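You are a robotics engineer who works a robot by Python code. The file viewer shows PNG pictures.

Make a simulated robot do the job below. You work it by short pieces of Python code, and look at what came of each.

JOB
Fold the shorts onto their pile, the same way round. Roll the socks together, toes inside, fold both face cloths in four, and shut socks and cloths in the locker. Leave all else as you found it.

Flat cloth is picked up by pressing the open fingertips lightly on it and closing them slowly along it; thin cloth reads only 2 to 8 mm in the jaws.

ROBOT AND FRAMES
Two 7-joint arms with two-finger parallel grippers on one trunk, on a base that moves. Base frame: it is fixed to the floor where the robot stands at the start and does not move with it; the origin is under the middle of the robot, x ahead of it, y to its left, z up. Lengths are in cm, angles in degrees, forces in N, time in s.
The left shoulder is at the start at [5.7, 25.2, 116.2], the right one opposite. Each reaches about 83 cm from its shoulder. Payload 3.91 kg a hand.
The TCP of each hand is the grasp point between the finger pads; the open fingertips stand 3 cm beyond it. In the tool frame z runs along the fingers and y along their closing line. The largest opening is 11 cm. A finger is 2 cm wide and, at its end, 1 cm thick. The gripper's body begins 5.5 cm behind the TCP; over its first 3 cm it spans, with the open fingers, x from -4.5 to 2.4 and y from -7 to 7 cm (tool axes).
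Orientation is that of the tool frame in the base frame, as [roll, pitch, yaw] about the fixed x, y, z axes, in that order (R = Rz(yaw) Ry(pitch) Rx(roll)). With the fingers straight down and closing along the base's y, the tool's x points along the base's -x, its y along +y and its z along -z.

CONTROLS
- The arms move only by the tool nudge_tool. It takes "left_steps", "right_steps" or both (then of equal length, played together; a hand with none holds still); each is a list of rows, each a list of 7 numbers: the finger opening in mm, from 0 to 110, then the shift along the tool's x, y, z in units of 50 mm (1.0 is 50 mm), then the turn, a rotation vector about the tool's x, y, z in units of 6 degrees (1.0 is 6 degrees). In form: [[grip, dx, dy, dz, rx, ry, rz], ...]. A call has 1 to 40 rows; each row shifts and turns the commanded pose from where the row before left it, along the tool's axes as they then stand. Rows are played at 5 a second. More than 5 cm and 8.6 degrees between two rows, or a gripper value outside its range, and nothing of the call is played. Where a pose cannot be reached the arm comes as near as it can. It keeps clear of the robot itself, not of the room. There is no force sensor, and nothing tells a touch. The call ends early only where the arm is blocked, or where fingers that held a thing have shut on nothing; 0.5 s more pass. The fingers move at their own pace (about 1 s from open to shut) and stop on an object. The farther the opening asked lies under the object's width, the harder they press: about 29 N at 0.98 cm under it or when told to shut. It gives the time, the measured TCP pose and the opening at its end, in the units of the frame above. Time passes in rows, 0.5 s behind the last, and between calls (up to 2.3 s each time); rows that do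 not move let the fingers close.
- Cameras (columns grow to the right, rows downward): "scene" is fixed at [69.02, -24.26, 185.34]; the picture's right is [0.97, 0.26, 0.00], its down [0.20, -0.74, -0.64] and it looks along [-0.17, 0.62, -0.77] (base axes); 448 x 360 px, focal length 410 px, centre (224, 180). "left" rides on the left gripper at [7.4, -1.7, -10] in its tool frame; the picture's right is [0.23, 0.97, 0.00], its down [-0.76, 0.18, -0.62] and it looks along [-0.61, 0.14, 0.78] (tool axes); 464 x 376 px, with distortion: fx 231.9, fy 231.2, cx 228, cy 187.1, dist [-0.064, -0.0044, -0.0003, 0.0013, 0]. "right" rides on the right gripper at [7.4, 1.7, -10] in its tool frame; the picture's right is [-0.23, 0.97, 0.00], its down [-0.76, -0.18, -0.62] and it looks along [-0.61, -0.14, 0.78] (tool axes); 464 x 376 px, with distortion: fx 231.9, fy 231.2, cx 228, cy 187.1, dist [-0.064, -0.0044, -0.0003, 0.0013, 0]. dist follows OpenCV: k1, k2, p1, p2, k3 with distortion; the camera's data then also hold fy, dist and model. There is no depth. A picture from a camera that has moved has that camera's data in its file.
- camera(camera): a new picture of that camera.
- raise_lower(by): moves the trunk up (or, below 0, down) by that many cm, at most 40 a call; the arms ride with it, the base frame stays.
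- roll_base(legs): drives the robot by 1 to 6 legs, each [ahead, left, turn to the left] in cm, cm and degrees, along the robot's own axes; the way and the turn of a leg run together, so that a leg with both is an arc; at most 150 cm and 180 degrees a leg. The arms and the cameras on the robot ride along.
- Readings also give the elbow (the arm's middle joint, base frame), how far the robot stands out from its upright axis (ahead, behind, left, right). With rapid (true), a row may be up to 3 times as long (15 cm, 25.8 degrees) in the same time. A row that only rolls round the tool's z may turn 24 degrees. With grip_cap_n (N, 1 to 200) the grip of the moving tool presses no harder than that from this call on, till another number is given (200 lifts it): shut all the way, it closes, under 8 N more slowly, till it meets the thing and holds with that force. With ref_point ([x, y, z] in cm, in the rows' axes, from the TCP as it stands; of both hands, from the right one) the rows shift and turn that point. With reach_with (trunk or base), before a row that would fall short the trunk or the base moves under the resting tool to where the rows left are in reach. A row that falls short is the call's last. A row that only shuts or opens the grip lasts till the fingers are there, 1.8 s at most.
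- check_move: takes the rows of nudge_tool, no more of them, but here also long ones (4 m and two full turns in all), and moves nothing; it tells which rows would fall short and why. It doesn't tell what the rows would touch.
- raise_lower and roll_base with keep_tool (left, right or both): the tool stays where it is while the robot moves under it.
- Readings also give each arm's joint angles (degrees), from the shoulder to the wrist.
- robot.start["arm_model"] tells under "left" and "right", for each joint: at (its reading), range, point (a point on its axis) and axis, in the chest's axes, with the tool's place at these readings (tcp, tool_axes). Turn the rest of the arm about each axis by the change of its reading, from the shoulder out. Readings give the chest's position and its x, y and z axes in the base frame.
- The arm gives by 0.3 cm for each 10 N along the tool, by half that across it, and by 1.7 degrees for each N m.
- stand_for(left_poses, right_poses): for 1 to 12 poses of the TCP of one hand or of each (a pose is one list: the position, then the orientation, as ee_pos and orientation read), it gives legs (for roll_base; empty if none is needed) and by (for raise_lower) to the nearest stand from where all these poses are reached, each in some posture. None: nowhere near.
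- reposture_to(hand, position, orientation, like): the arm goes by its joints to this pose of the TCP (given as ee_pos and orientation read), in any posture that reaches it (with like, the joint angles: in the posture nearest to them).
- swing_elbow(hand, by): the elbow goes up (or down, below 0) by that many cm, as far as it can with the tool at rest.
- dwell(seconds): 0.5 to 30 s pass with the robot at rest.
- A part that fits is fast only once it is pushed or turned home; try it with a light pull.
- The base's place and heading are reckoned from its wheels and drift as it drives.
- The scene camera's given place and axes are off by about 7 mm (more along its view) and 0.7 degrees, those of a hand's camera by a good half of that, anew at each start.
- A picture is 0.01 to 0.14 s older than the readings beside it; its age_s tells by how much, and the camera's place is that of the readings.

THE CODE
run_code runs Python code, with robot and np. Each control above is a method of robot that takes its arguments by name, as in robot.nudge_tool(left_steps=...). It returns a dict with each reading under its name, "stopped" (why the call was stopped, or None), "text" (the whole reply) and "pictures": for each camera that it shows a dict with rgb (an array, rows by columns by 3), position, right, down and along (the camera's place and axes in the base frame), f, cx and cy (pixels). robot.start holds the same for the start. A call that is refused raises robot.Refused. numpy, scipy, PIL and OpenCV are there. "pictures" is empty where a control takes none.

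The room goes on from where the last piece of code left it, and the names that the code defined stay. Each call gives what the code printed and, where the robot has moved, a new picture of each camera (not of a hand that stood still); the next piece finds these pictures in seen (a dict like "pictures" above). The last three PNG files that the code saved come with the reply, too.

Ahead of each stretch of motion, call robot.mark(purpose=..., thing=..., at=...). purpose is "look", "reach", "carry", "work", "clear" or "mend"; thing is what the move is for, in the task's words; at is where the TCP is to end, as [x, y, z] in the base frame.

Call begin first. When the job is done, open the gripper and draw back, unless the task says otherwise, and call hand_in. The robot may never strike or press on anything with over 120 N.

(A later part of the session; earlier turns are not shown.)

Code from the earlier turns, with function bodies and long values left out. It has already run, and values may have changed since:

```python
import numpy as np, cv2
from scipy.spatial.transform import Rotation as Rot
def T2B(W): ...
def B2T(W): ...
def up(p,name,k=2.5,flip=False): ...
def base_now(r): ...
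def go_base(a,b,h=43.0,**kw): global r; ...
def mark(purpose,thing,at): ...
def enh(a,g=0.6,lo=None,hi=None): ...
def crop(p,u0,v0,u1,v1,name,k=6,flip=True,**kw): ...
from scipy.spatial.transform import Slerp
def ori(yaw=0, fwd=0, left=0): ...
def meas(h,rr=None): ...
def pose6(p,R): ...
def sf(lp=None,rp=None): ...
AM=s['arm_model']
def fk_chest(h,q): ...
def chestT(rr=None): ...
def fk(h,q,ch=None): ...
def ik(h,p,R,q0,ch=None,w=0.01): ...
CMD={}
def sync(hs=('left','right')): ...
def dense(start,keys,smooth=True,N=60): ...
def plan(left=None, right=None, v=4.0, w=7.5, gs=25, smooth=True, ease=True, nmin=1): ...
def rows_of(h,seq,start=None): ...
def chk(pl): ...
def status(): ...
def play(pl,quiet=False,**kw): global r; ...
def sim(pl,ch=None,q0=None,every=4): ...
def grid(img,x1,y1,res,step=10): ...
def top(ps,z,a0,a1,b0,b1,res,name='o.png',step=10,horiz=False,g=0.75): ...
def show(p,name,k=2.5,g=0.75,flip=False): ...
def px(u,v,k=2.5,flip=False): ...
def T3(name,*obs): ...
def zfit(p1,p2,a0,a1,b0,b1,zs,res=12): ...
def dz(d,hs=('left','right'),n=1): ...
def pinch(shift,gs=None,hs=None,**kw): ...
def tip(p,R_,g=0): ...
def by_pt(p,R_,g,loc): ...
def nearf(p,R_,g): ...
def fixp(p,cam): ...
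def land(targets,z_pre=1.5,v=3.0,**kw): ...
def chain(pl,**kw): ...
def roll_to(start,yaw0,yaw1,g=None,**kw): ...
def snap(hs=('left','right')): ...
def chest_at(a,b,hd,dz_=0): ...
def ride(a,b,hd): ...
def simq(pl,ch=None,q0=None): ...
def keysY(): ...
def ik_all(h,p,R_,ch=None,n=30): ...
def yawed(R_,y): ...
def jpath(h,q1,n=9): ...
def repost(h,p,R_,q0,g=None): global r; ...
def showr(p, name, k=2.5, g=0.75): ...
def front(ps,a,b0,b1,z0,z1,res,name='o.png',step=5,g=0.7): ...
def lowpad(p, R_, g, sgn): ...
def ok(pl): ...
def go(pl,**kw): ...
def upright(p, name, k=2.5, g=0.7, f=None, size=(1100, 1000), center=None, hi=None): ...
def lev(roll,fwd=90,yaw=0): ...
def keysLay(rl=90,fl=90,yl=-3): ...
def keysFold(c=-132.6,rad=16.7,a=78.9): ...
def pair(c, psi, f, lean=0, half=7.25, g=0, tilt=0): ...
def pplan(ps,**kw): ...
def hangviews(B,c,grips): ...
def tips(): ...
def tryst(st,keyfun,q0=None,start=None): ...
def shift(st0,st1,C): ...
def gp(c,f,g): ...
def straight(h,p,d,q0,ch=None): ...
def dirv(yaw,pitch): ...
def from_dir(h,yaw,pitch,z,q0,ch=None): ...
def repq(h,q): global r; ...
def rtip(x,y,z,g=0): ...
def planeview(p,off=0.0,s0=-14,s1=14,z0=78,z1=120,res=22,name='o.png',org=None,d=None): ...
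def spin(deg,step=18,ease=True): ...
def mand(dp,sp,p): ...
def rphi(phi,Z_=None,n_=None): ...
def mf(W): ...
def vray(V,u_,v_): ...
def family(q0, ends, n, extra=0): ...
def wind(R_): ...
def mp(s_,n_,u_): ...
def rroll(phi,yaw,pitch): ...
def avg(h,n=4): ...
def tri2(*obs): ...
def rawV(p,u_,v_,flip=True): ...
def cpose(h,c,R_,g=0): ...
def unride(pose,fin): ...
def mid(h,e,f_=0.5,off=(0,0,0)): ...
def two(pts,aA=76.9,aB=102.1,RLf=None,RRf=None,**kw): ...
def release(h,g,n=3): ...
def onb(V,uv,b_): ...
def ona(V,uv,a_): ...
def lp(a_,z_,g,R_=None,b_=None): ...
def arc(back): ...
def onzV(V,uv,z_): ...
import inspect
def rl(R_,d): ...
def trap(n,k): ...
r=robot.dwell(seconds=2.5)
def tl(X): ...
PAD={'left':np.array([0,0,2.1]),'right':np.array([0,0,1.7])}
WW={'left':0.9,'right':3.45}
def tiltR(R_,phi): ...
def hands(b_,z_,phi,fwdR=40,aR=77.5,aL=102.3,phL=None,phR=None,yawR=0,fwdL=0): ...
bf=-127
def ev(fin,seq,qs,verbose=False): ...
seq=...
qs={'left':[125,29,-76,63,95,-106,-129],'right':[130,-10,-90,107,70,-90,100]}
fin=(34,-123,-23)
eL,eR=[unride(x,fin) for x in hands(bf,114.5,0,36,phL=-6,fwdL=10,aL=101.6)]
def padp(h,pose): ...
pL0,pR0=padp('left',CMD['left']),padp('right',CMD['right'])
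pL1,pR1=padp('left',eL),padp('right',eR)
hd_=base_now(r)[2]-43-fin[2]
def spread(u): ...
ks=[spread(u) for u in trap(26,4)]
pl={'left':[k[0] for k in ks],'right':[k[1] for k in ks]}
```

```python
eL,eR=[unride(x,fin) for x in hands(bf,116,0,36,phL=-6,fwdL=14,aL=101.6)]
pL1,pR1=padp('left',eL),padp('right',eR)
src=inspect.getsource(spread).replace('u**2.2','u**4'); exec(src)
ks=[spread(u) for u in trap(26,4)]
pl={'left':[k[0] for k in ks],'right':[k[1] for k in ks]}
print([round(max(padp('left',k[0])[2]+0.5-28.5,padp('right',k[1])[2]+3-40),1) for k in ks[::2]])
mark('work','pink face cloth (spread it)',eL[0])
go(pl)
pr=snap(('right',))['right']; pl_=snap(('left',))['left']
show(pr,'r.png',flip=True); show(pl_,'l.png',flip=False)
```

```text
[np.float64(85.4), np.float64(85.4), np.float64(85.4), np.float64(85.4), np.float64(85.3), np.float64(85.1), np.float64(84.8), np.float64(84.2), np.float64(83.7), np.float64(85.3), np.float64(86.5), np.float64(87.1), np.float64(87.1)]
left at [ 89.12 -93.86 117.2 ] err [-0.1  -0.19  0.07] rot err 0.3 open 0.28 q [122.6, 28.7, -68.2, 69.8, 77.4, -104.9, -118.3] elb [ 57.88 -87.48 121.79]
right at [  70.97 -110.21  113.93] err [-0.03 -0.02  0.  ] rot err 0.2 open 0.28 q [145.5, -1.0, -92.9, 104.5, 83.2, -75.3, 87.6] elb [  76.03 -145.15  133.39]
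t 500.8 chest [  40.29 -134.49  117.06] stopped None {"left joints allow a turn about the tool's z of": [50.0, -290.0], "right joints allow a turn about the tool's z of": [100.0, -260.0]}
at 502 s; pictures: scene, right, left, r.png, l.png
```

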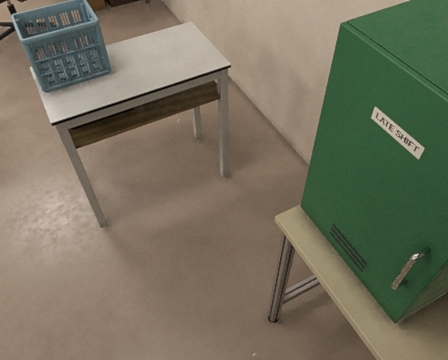

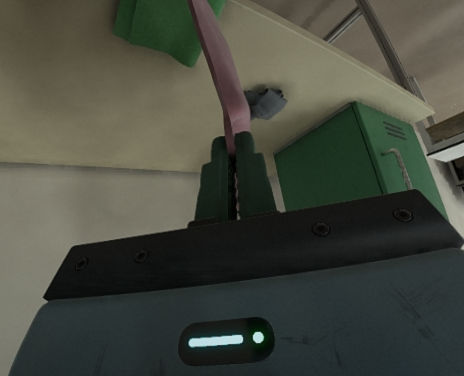

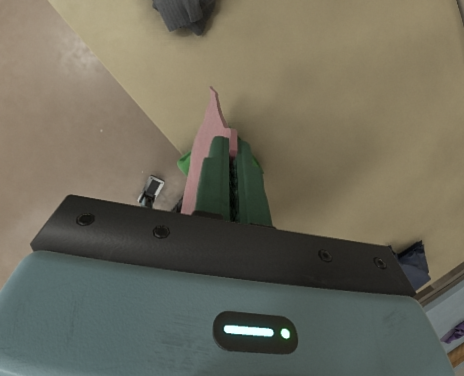

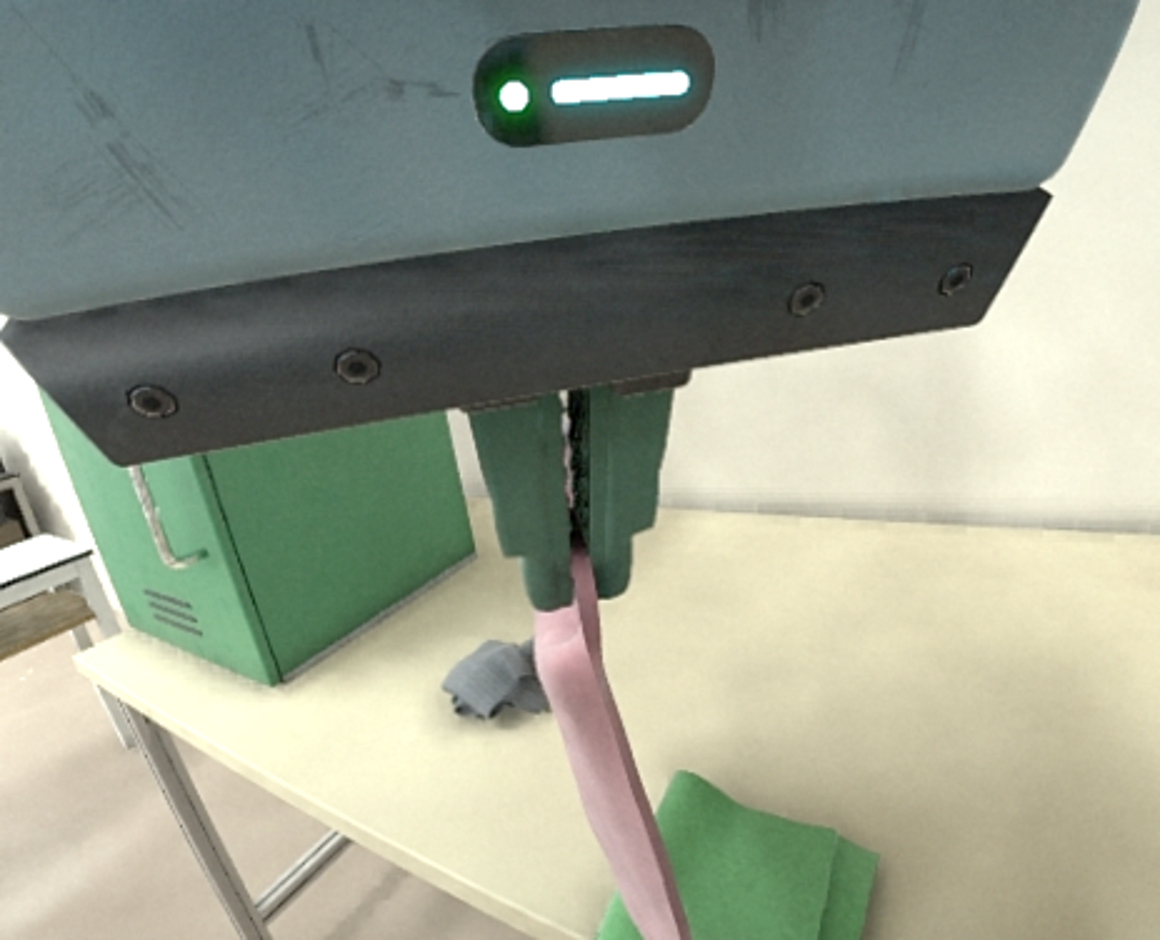

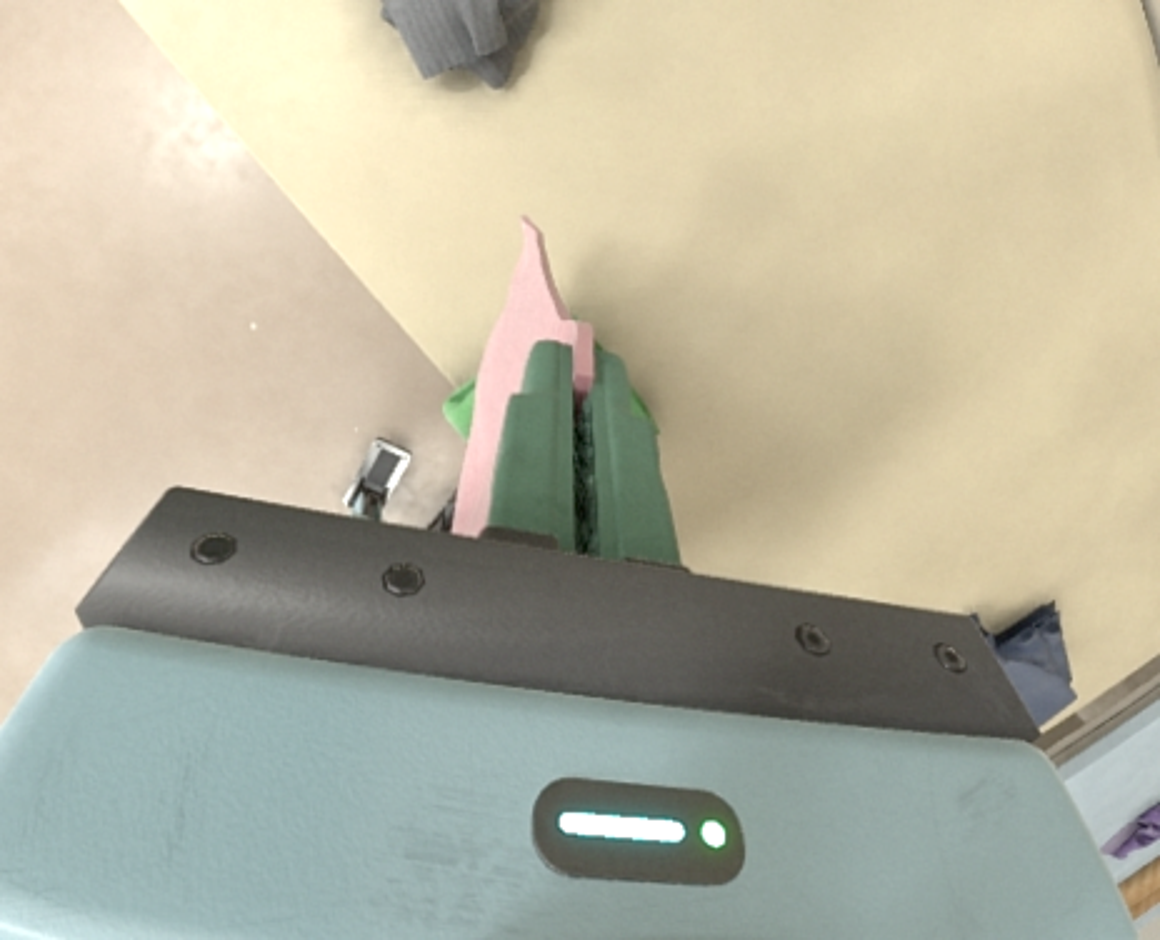

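```python
rd=ride(*fin); print({h:rd[h][0] for h in rd})
mark('carry','pink face cloth',rd['left'][0])
go_base(fin[0],fin[1],43+fin[2]); sync(); status()
pr=snap(('right',))['right']; pl_=snap(('left',))['left']
show(pr,'r.png',flip=True); show(pl_,'l.png',flip=False)
```

```text
{'left': array([ 101.09, -126.79,  117.13]), 'right': array([  76.5 , -127.  ,  113.93])}
stopped None | cut None | base [  34.16 -123.28] 20.0
left at [ 101.04 -127.45  117.22] err [0. 0. 0.] rot err 0.0 open 0.28 q [122.6, 28.7, -68.2, 69.8, 77.4, -105.0, -118.2] elb [  82.15 -101.78  121.8 ]
right at [  76.62 -127.47  114.  ] err [0. 0. 0.] rot err 0.0 open 0.28 q [145.5, -0.9, -92.8, 104.5, 83.2, -75.2, 87.4] elb [  56.97 -156.78  133.41]
t 504.3 chest [  37.6  -124.98  117.08] stopped None {}
at 506 s; pictures: scene, right, left, r.png, l.png
```

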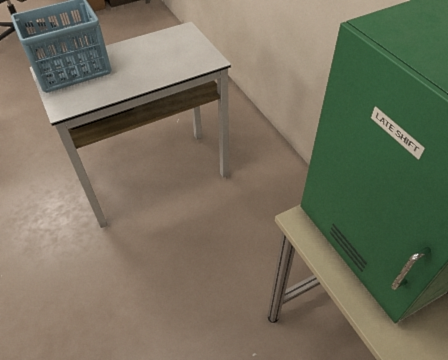

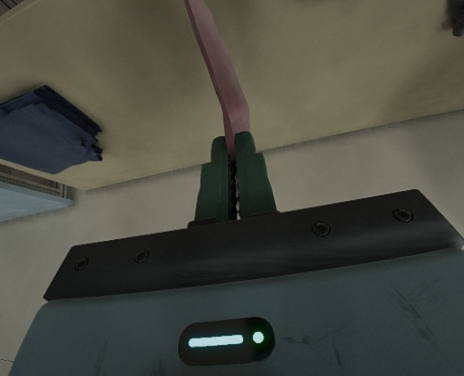

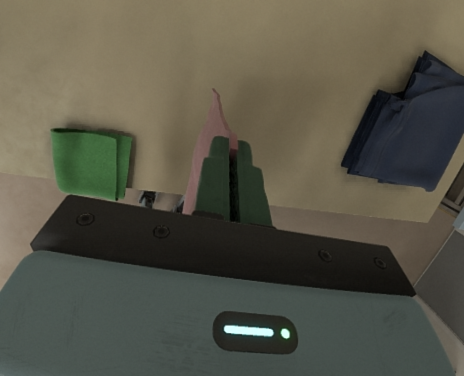

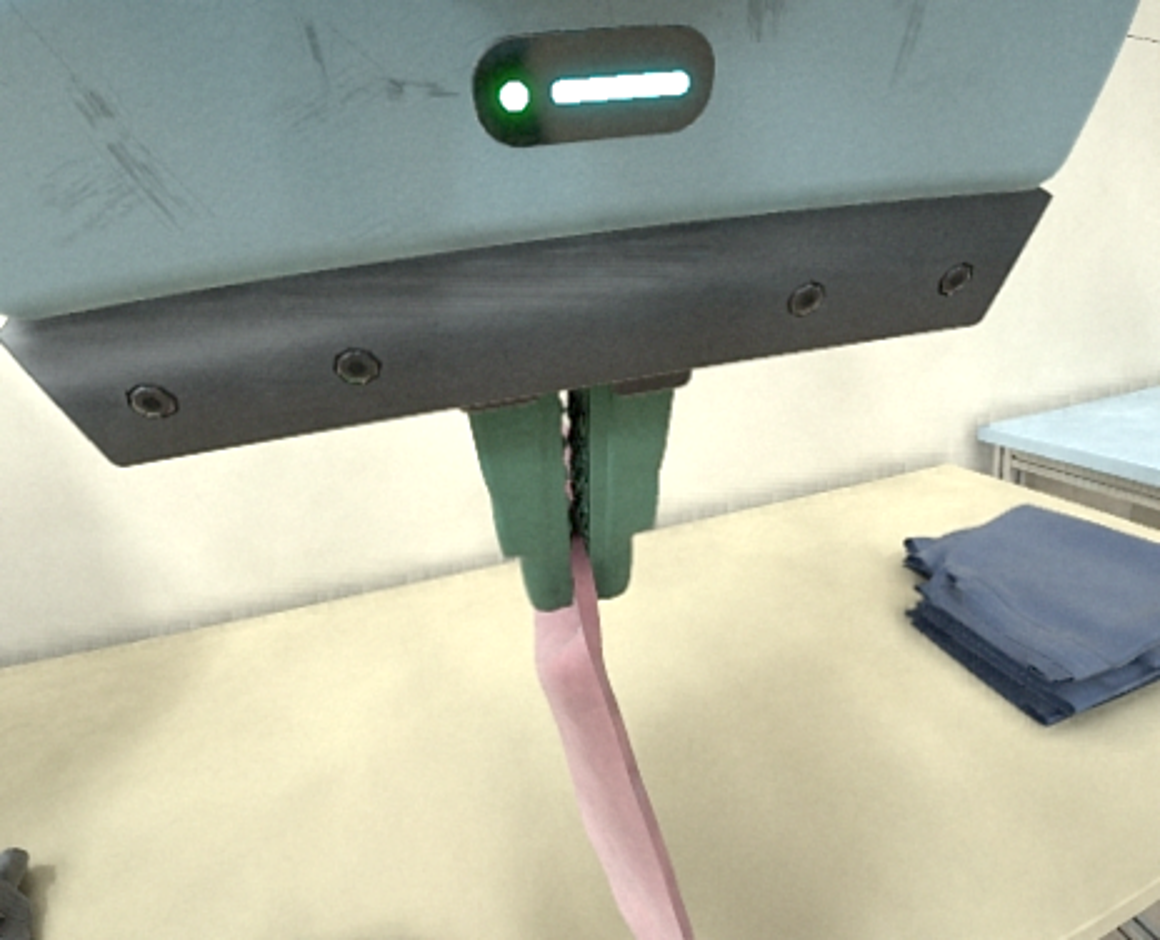

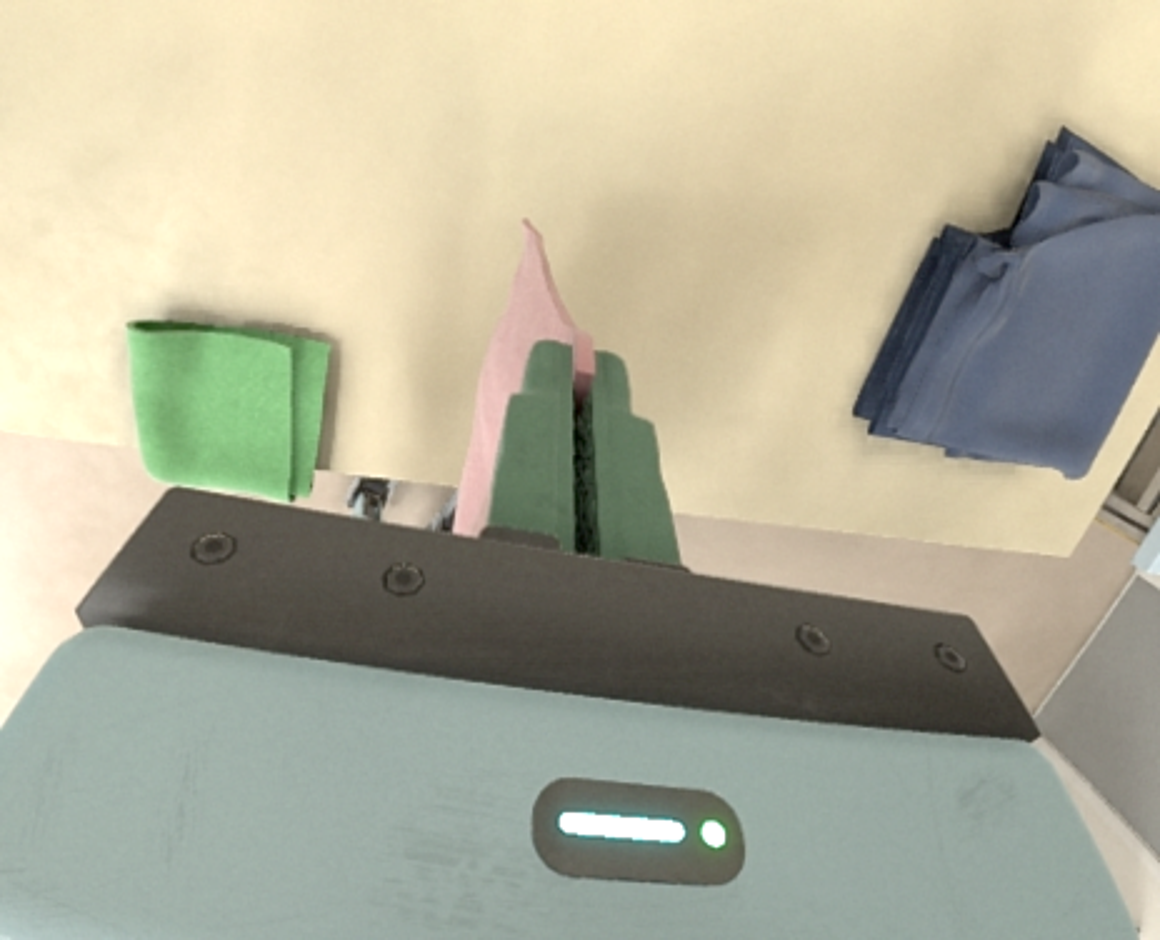

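```python
pl_=avg('left',3)
top([pl_],80,70,125,-200,-90,10,step=5)
for z_ in (86,88,90): print(onzV(*rawV(pl_,525,219,False),z_))
print(padp('left',CMD['left']),padp('right',CMD['right']),B2T(pl_['position']))
```

```text
[ 104.7 -128.4   86. ]
[ 104.8 -128.2   88. ]
[ 104.8 -128.    90. ]
[ 101.56 -127.67  115.2 ] [  77.62 -127.47  112.62] [ 105.62 -124.5   128.54]
at 506 s; pictures: o.png
```

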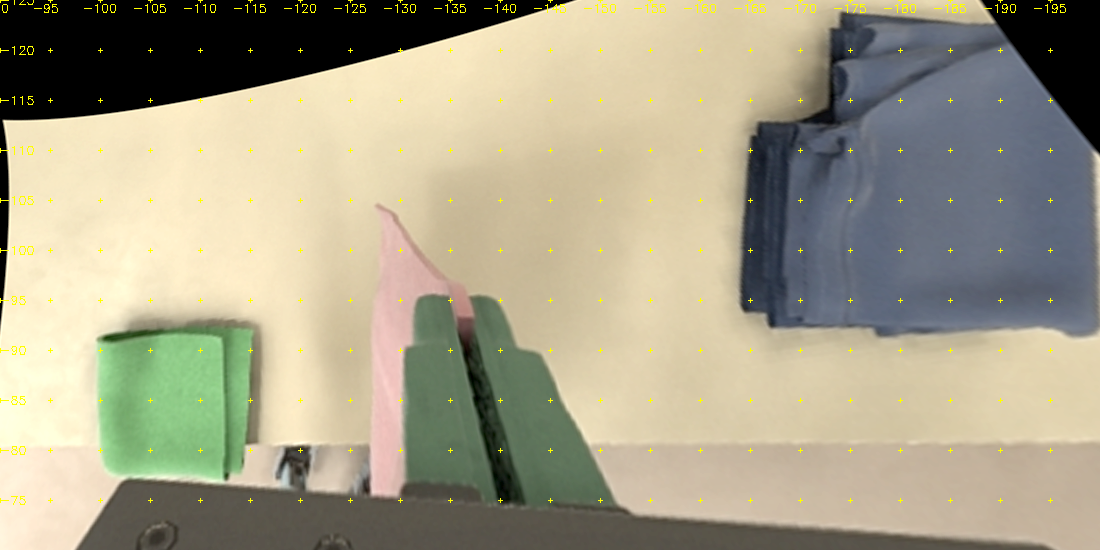

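```python
aR_,aL_=77.9,103.1
K=[hands(-127.8,110,0,42,aR_,aL_,phL=-6,fwdL=11),hands(-129,106.5,0,46,aR_,aL_,phL=-5,fwdL=10),hands(-132,103,5,49,aR_,aL_,phL=-3,phR=2,fwdL=10),
   hands(-136.3,98.7,8,52,aR_,aL_,phL=-2,phR=3,fwdL=10),hands(-140.3,95,3,56,aR_,aL_,phL=-5,phR=0,fwdL=10)]
pl=plan(left=[k[0] for k in K],right=[k[1] for k in K],v=2.0,w=6)
chk(pl); sim(pl,every=4)
```

```text
15 rows: every row is in reach
left 0 [ 101.41 -127.45  116.35] [ 122.   29.  -68.   69.   77. -104. -119.] e 0.0 0.0 elb [  82.17 -101.87  121.39]
left 4 [ 102.73 -128.13  109.09] [ 115.   28.  -70.   67.   76.  -99. -120.] e 0.0 0.0 elb [  82.53 -102.35  117.95]
left 8 [ 102.74 -132.75  103.18] [ 112.   20.  -74.   60.   73.  -95. -120.] e 0.0 0.0 elb [  82.28 -106.91  115.83]
left 12 [ 102.74 -138.08   97.99] [ 109.   11.  -75.   48.   70.  -88. -121.] e 0.0 0.0 elb [  81.01 -112.33  113.92]
left 14 [ 102.74 -140.07   96.16] [ 108.    7.  -75.   43.   70.  -85. -123.] e 0.0 0.0 elb [  80.27 -114.3   113.22]
right 0 [  76.66 -127.48  113.1 ] [145.  -1. -94. 106.  81. -75.  89.] e 0.0 0.0 elb [  57.14 -156.84  133.08]
right 4 [  76.72 -128.35  105.7 ] [ 140.   -2. -103.  114.   62.  -72.  103.] e 0.0 0.0 elb [  58.77 -156.93  129.98]
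right 8 [  76.6  -132.62   99.67] [ 133.    3. -113.  121.   43.  -71.  114.] e 0.0 0.0 elb [  59.19 -160.44  125.99]
right 12 [  76.53 -137.97   94.37] [ 127.    9. -122.  125.   25.  -72.  118.] e 0.0 0.0 elb [  58.52 -164.18  122.09]
right 14 [  76.49 -140.12   92.51] [ 125.   11. -126.  125.   18.  -72.  119.] e 0.0 0.0 elb [  58.13 -165.32  120.77]
at 506 s; pictures: scene
```

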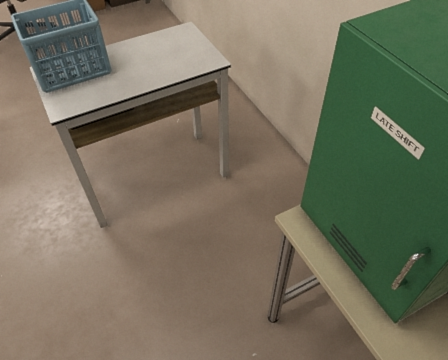

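```python
mark('work','pink face cloth (lay down, first fold)',K[-1][0][0])
go(pl)
pr=avg('right',3); pl_=avg('left',3)
show(pr,'r.png',flip=True); show(pl_,'l.png',flip=False)
top([pl_,pr],80.3,70,112,-152,-112,20,step=2,horiz=True)
```

```text
left at [ 102.67 -139.99   96.06] err [-0.07  0.08 -0.1 ] rot err 0.2 open 0.28 q [107.0, 7.5, -74.1, 43.3, 68.3, -85.2, -122.4] elb [  80.34 -114.14  112.9 ]
right at [  76.47 -140.12   92.49] err [-0.02 -0.01 -0.02] rot err 0.2 open 0.28 q [125.9, 10.3, -127.0, 124.8, 18.4, -72.0, 120.7] elb [  58.19 -165.02  121.21]
t 509.8 chest [  37.6  -124.92  117.09] stopped None {"left joints allow a turn about the tool's z of": [50.0, -300.0], "right joints allow a turn about the tool's z of": [160.0, -70.0]}
at 510 s; pictures: scene, right, left, r.png, l.png, o.png
```

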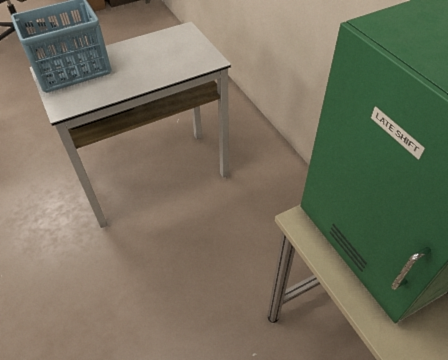

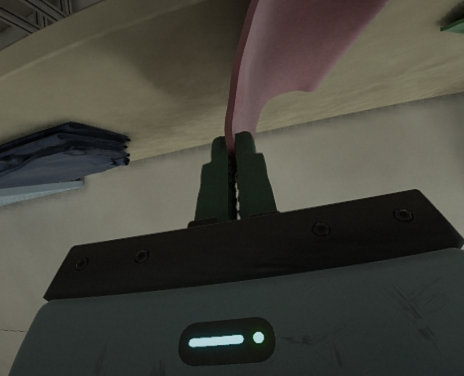

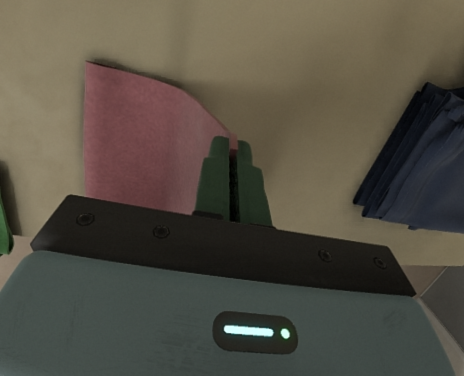

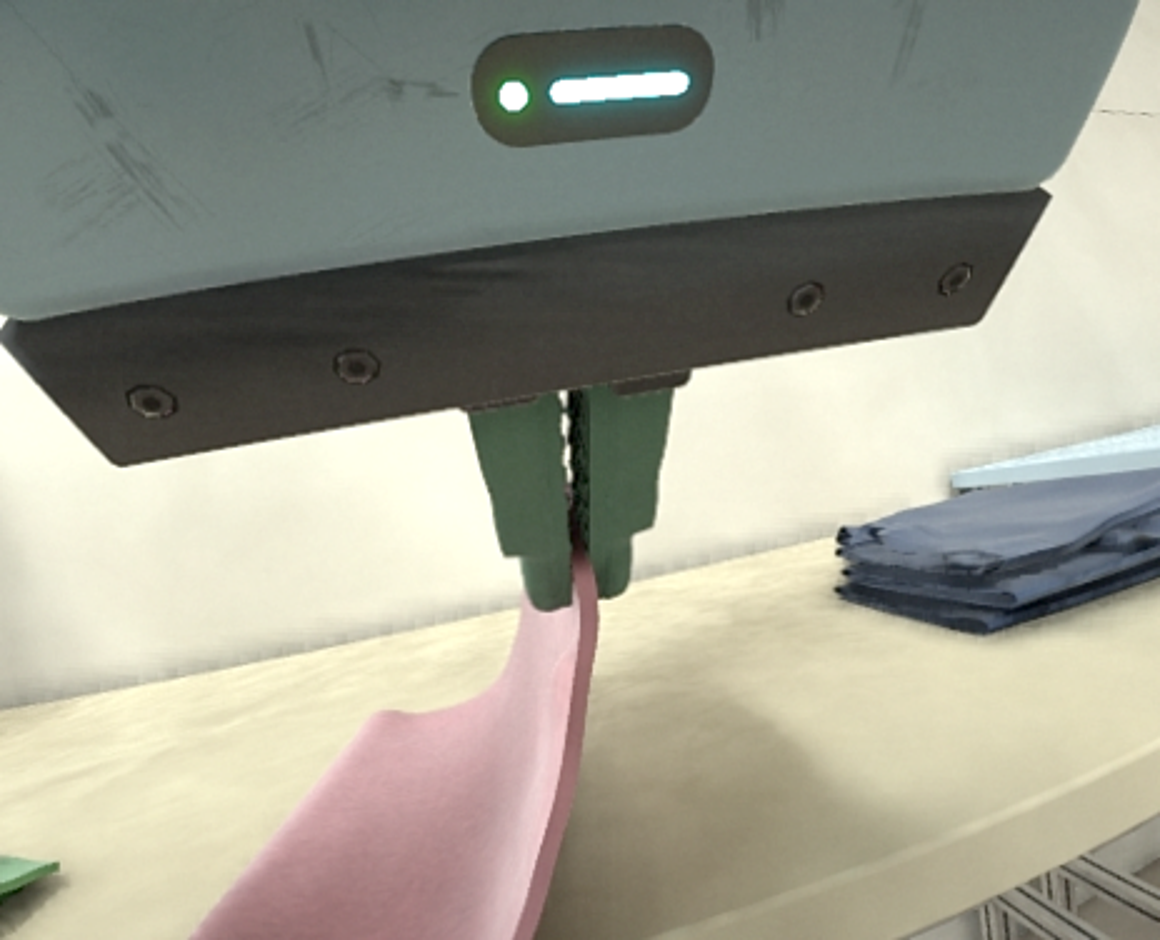

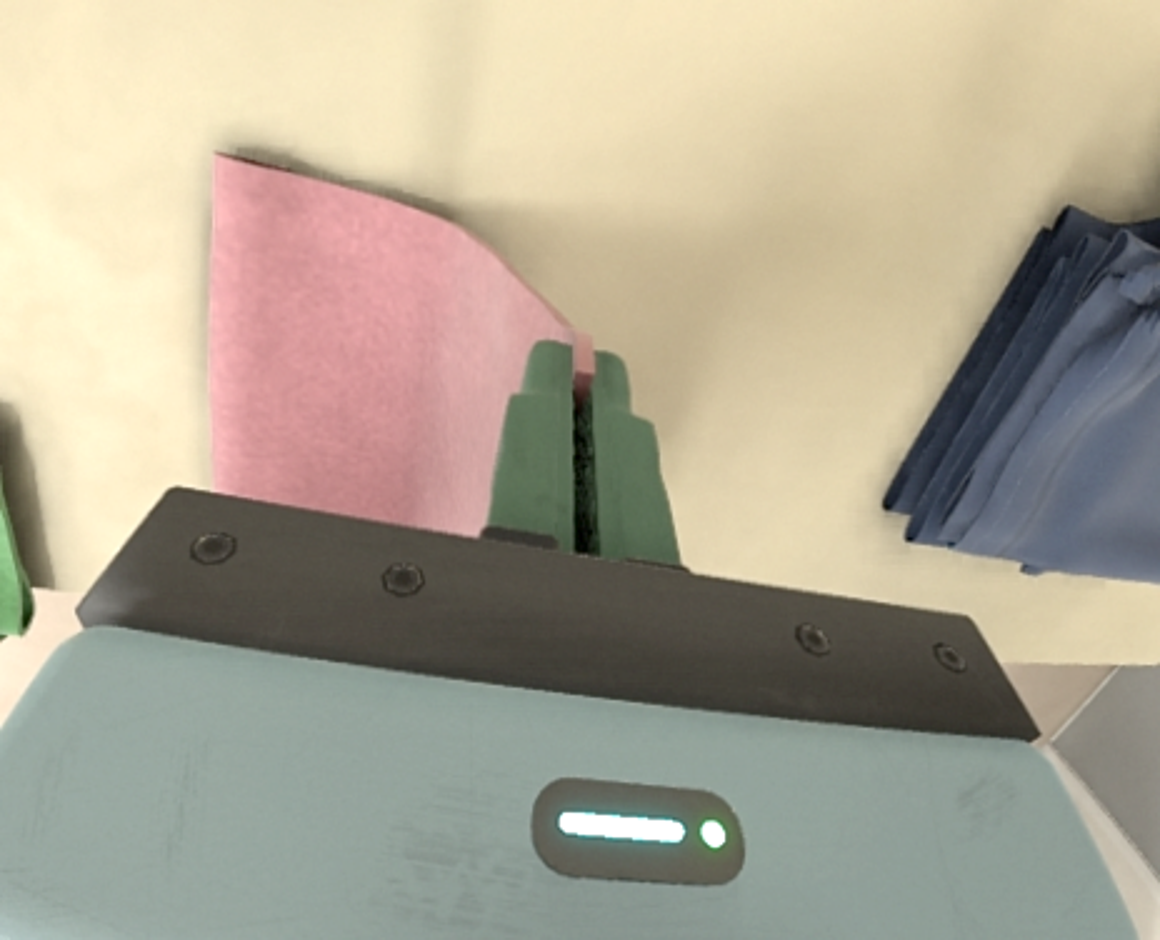

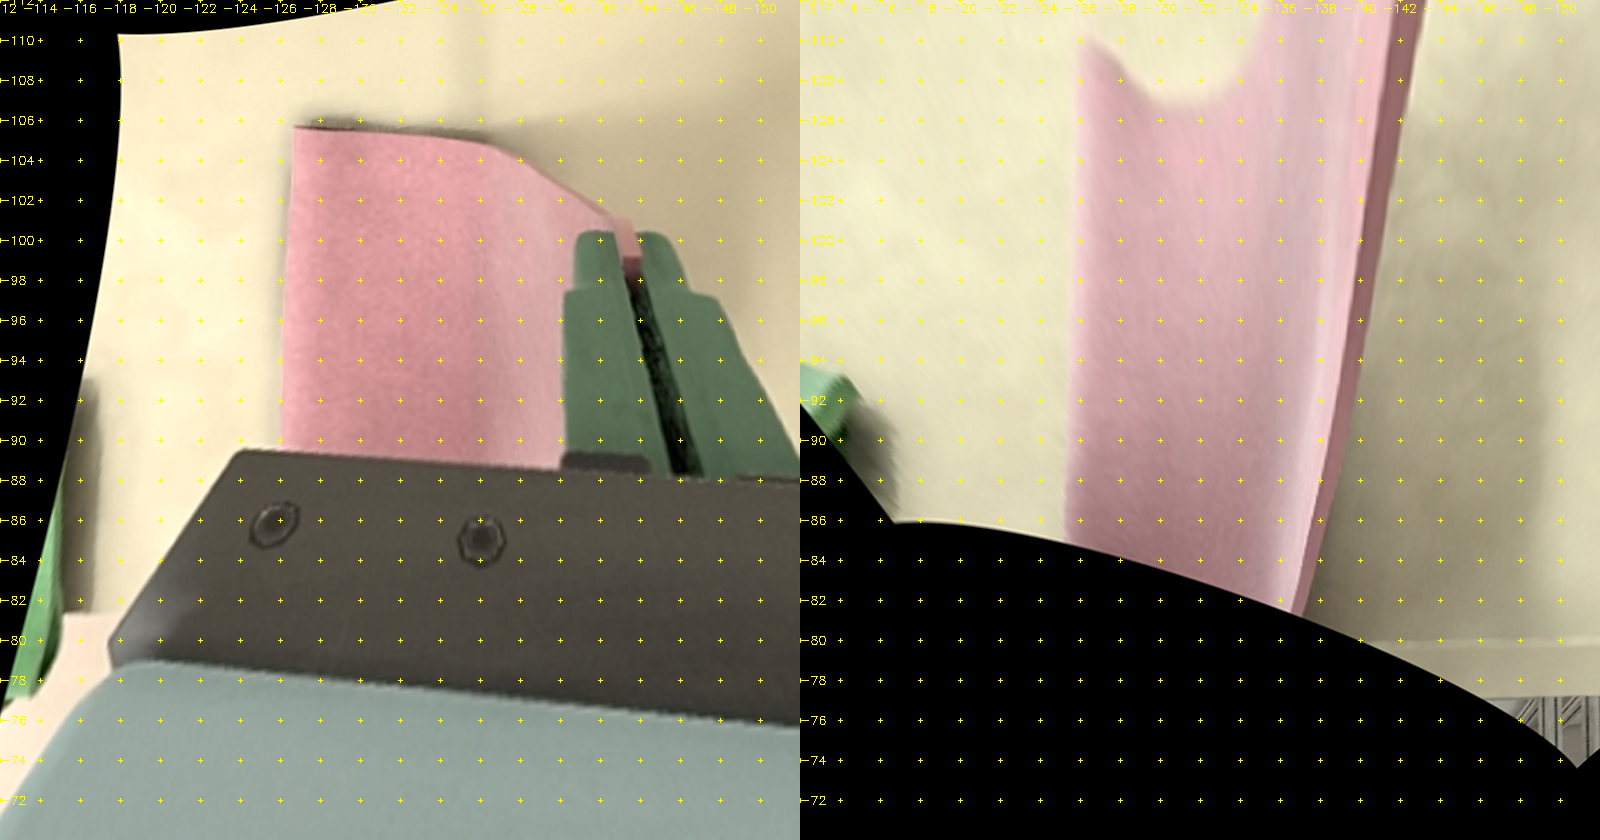

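```python
KL=[hands(-135.8,92.4,-22,aL=103.5,fwdL=7)[0],hands(-131.5,88.2,-35,aL=104.0,fwdL=3)[0],hands(-128.5,84.7,-42,aL=104.4,fwdL=0)[0],hands(-127.15,82.85,-44,aL=104.5,fwdL=0)[0]]
KR=[hands(-135.2,92.6,-25,62,aR=78.3)[1],hands(-130.3,88.6,-47,68,aR=78.8)[1],hands(-127.0,85.0,-62,72,aR=79.1)[1],hands(-125.5,83.2,-69,73,aR=79.2)[1]]
pl=plan(left=KL,right=KR,v=1.8,w=5.5)
chk(pl); sim(pl,every=4)
for k in (KL[-1],KR[-1]): print(k[0],k[0]+k[1].apply([0,0,3]),k[1].as_matrix().T.round(2))
print([round(float(np.linalg.norm(padp('left',a_)-padp('right',b_))),1) for a_,b_ in zip(pl['left'],pl['right'])])
```

```text
14 rows: every row is in reach
left 0 [ 102.79 -139.53   95.92] [ 106.    9.  -73.   46.   69.  -84. -122.] e 0.0 0.0 elb [  80.62 -113.06  112.51]
left 4 [ 103.22 -135.54   93.63] [  98.   23.  -66.   61.   74.  -75. -123.] e 0.0 0.0 elb [  81.58 -104.75  108.52]
left 8 [ 103.83 -131.19   89.57] [  88.   31.  -59.   63.   84.  -67. -134.] e 0.0 0.0 elb [ 80.3  -99.42 104.55]
left 12 [ 104.47 -126.83   84.44] [  80.   33.  -52.   56.   95.  -63. -153.] e 0.0 0.0 elb [ 78.57 -97.3  101.27]
left 13 [ 104.5  -126.32   83.71] [  79.   33.  -51.   56.   96.  -63. -155.] e 0.0 0.0 elb [ 78.34 -97.11 100.9 ]
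right 0 [  76.52 -139.69   92.29] [ 126.    8. -127.  124.   19.  -74.  120.] e 0.0 0.0 elb [  58.8  -163.88  121.23]
right 4 [  76.79 -136.47   90.3 ] [ 124.   -8. -132.  116.   23.  -89.  112.] e 0.0 0.0 elb [  62.03 -155.    119.91]
right 8 [  77.19 -132.68   87.  ] [ 116.  -21. -138.  104.   22.  -99.   97.] e 0.0 0.0 elb [  62.78 -148.02  115.05]
right 12 [  77.54 -128.76   82.71] [  96.  -21. -136.   88.    2. -106.   66.] e 0.0 0.0 elb [  60.77 -147.12  104.91]
right 13 [  77.57 -128.26   82.14] [  94.  -21. -136.   86.   -0. -105.   62.] e 0.0 0.0 elb [  60.3  -146.91  103.72]
[ 104.5  -126.32   83.71] [ 104.5  -128.4    81.56] [[ 1.   -0.    0.  ]
 [-0.   -0.72  0.69]
 [-0.   -0.69 -0.72]]
[  77.57 -128.26   82.14] [  80.44 -129.08   81.83] [[-0.29 -0.89 -0.34]
 [ 0.    0.36 -0.93]
 [ 0.96 -0.27 -0.1 ]]
[25.3, 25.3, 25.3, 25.3, 25.3, 25.3, 25.3, 25.2, 25.2, 25.3, 25.3, 25.3, 25.3, 25.3]
at 510 s; pictures: scene
```

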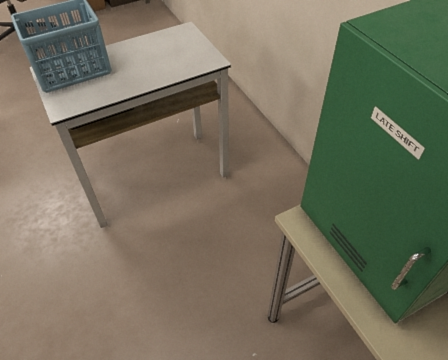

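```python
mark('work','pink face cloth (first fold)',KL[-1][0])
go(pl)
pr=avg('right',3); pl_=avg('left',3)
VR=upright(pr,'r.png',center=(84,-130,81),f=700); VL=upright(pl_,'l.png',center=(100,-131,81),f=700)
top([pl_],80.5,70,112,-152,-112,20,step=2,horiz=True)
```

```text
left at [ 104.52 -126.25   83.74] err [0.02 0.07 0.03] rot err 0.2 open 0.28 q [79.1, 33.6, -52.2, 55.4, 96.4, -62.9, -154.6] elb [ 78.37 -97.04 101.1 ]
right at [  77.51 -128.29   82.23] err [-0.06 -0.03  0.09] rot err 0.4 open 0.28 q [39.9, -4.5, -76.0, 86.1, -68.1, -69.8, 13.6] elb [  40.47 -147.53   84.7 ]
t 516.4 chest [  37.56 -124.94  117.08] stopped None {"left joints allow a turn about the tool's z of": [10.0, -330.0], "right joints allow a turn about the tool's z of": [90.0, -220.0]}
at 516 s; pictures: scene, right, left, r.png, l.png, o.png
```

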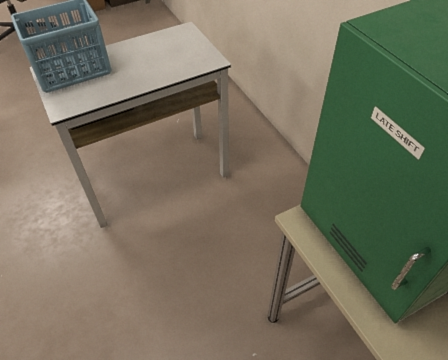

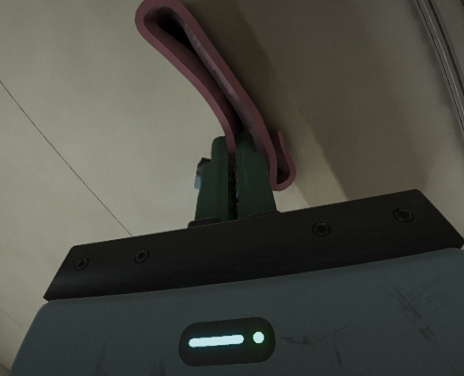

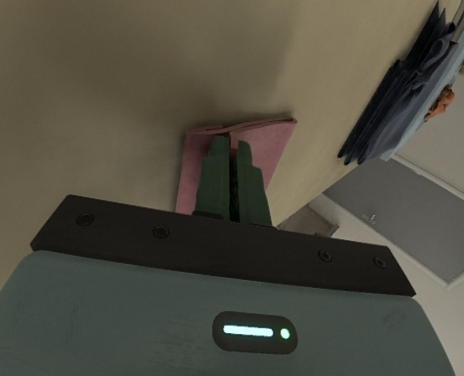

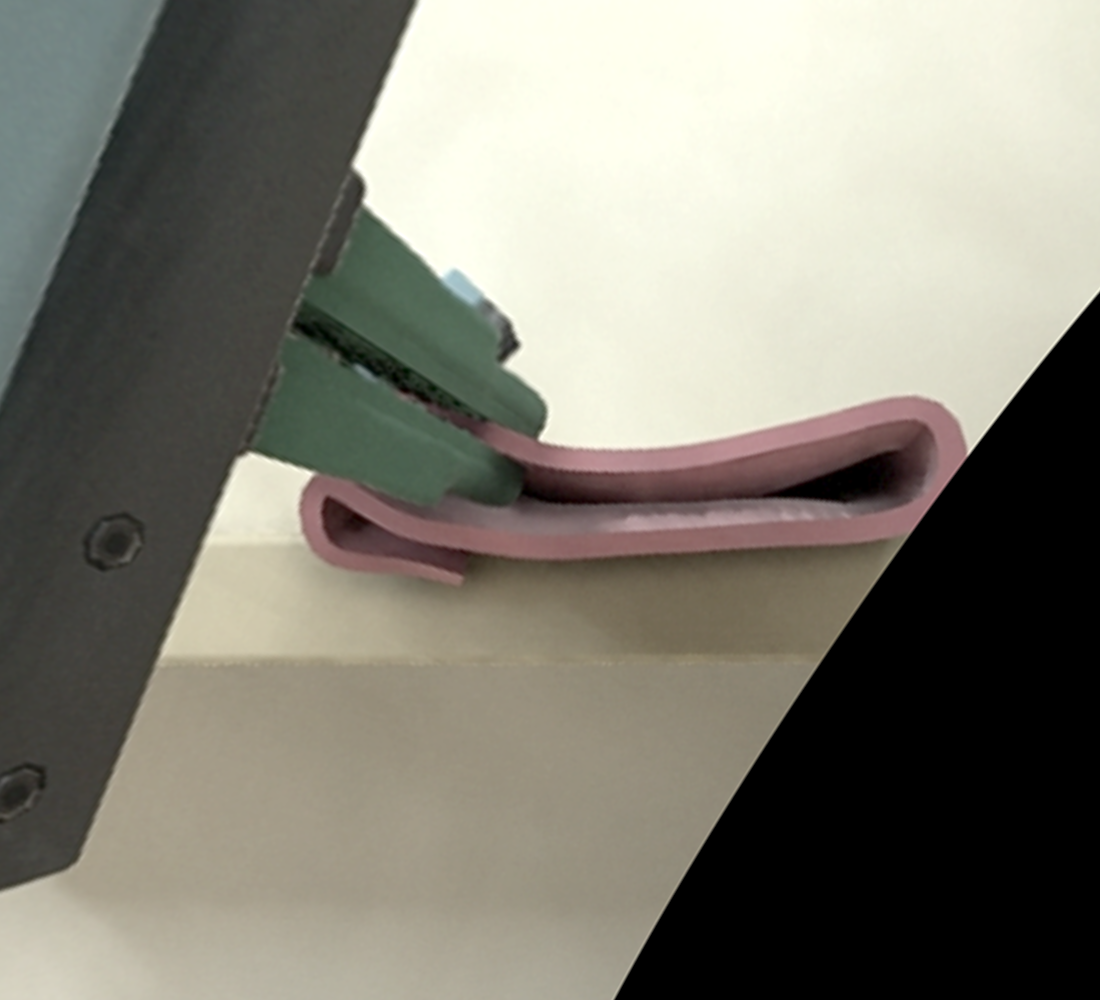

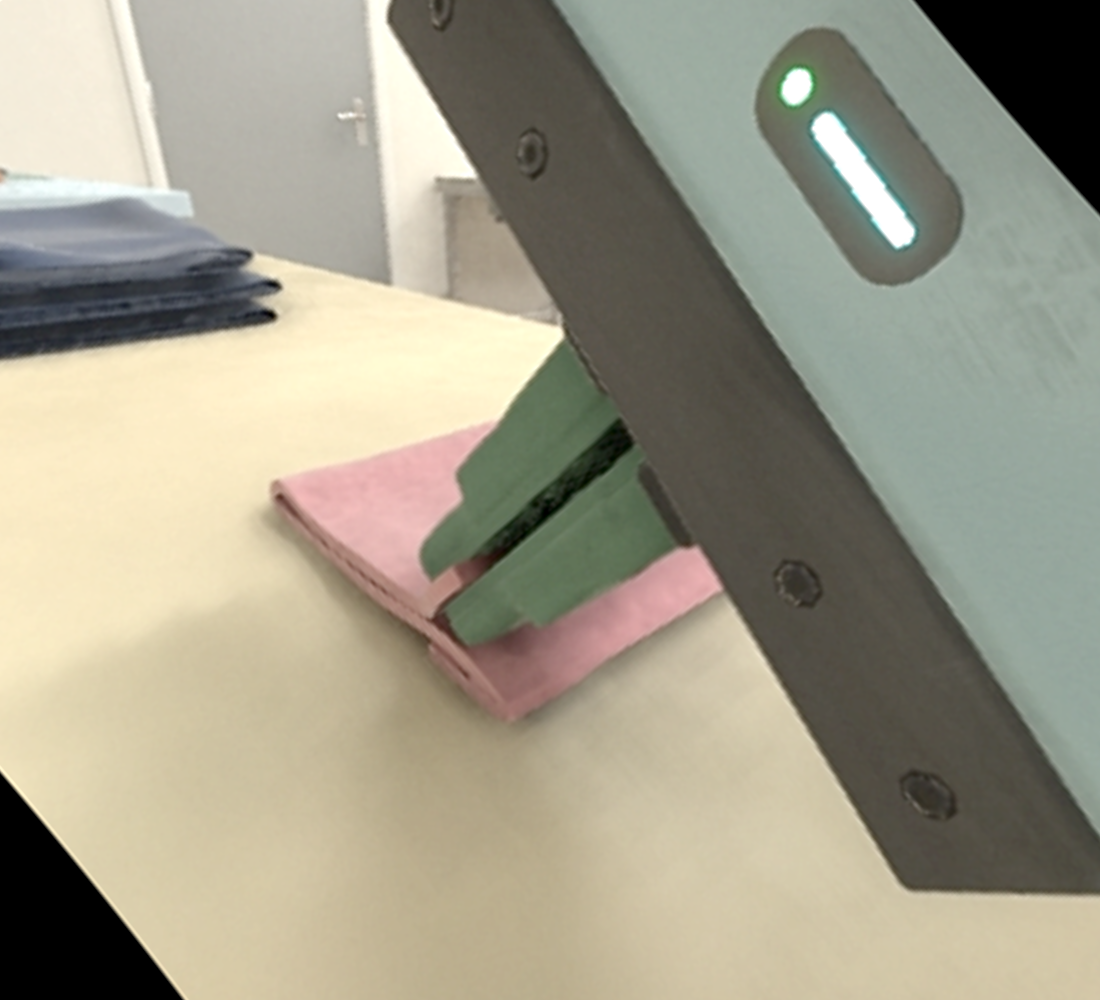

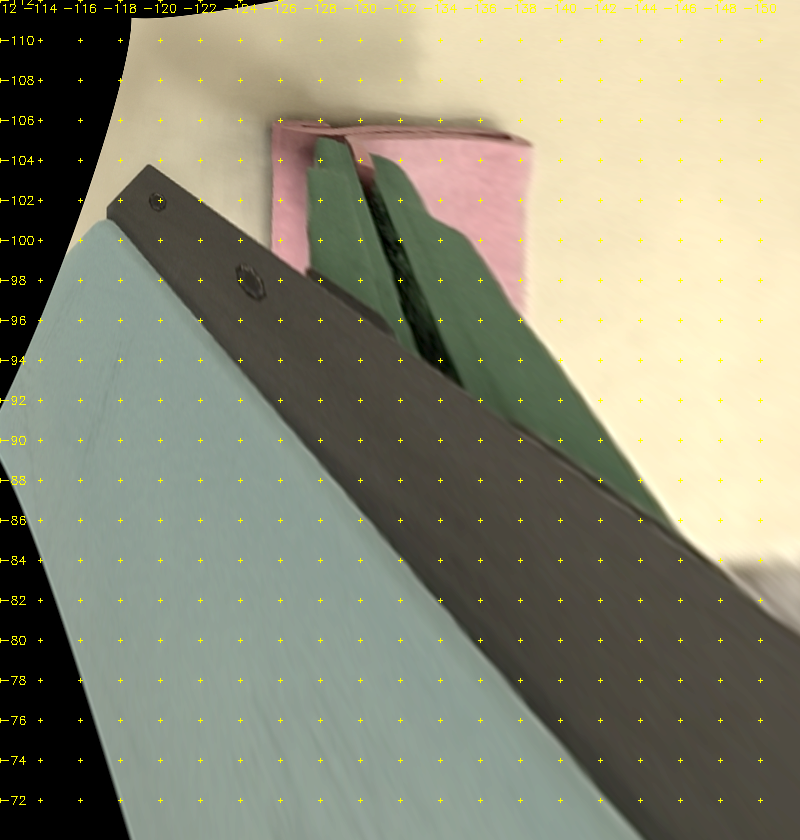

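```python
print('tuck',ona(VR,(462,580),77.7),ona(VR,(302,510),77.7),ona(VR,(965,450),77.7), ona(VL,(430,650),105.8),ona(VL,(515,718),105.8),ona(VL,(275,488),105))
KL=[hands(-131.5,89,-36,aL=104.2,fwdL=5)[0],hands(-137,96.3,-24,aL=103.9,fwdL=12)[0],hands(-141,102.3,-18,aL=103.7,fwdL=17)[0],hands(-142.7,105.6,-16,aL=103.6,fwdL=19)[0]]
KR=[hands(-130.6,89.3,-48,72,aR=78.9)[1],hands(-136.8,96.5,-15,70,aR=78.6)[1],hands(-141,102.3,8,68,aR=78.4)[1],hands(-142.7,105.6,16,67,aR=78.3)[1]]
pl=plan(left=KL,right=KR,v=2.4,w=6.5)
chk(pl); sim(pl,every=4)
```

```text
tuck [  77.7 -129.    79.1] [  77.7 -126.1   80.4] [  77.7 -137.4   81.3] [ 105.8 -128.3   80.5] [ 105.8 -125.6   80.6] [ 105.  -138.    80.5]
15 rows: every row is in reach
left 0 [ 104.43 -126.97   84.65] [  80.   34.  -53.   58.   95.  -62. -151.] e 0.0 0.0 elb [ 78.59 -97.05 101.47]
left 4 [ 103.9  -132.01   91.54] [  90.   32.  -60.   67.   81.  -66. -129.] e 0.0 0.0 elb [ 80.53 -99.26 105.32]
left 8 [ 103.48 -136.35   97.1 ] [  99.   25.  -65.   66.   72.  -74. -118.] e 0.0 0.0 elb [  81.8  -103.88  109.4 ]
left 12 [ 103.07 -140.8   103.59] [ 109.   16.  -69.   59.   67.  -81. -114.] e 0.0 0.0 elb [  81.72 -109.54  114.19]
left 14 [ 102.92 -142.4   106.64] [ 113.   12.  -69.   55.   66.  -83. -114.] e 0.0 0.0 elb [  81.19 -111.86  116.39]
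right 0 [  77.53 -128.95   82.89] [ 40.  -4. -75.  89. -66. -70.  14.] e 0.0 0.0 elb [  40.1  -147.95   84.63]
right 4 [  77.22 -133.84   88.66] [ 38.   2. -65. 109. -50. -68.  16.] e 0.0 0.0 elb [  38.27 -150.71   84.1 ]
right 8 [  77.01 -137.4    93.51] [ 36.   2. -54. 122. -31. -69.  20.] e 0.0 0.0 elb [  37.75 -151.35   84.01]
right 12 [  76.82 -140.72   99.76] [ 38.  -1. -40. 131.  -9. -76.  24.] e 0.0 0.0 elb [  39.77 -150.68   84.56]
right 14 [  76.74 -141.93  102.92] [ 41.  -3. -34. 133.  -1. -82.  25.] e 0.0 0.0 elb [  41.88 -150.18   85.3 ]
at 516 s; pictures: scene
```

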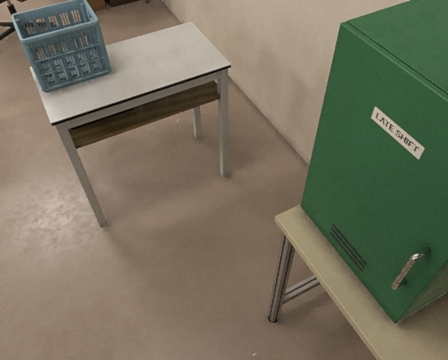

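```python
KL[2]=hands(-140.4,102.3,-18,aL=103.7,fwdL=17)[0]; KL[3]=hands(-141.9,105.7,-16,aL=103.6,fwdL=19)[0]
KR[2]=hands(-140.4,102.3,8,68,aR=78.4)[1]; KR[3]=hands(-141.9,105.7,16,67,aR=78.3)[1]
pl=plan(left=KL,right=KR,v=2.4,w=6.5)
mark('mend','pink face cloth (roll out the tucked hem)',KL[-1][0])
go(pl)
pr=avg('right',3); pl_=avg('left',3)
show(pr,'r.png',flip=True); VL=upright(pl_,'l.png',center=(103,-132,81),f=1500)
top([pl_],80.3,70,112,-152,-112,20,step=2,horiz=True)
```

```text
left at [ 102.81 -141.51  106.74] err [-0.11  0.09 -0.  ] rot err 0.3 open 0.28 q [113.1, 13.7, -71.0, 57.5, 68.2, -82.9, -112.9] elb [  81.55 -110.64  116.6 ]
right at [  76.68 -141.05  103.03] err [-0.05  0.08  0.01] rot err 0.4 open 0.28 q [40.5, -5.1, -35.2, 133.3, -3.2, -82.1, 24.4] elb [  41.9  -149.04   85.29]
t 519.9 chest [  37.59 -124.9   117.1 ] stopped None {"left joints allow a turn about the tool's z of": [60.0, -320.0], "right joints allow a turn about the tool's z of": [10.0, -350.0]}
at 521 s; pictures: scene, right, left, r.png, l.png, o.png
```

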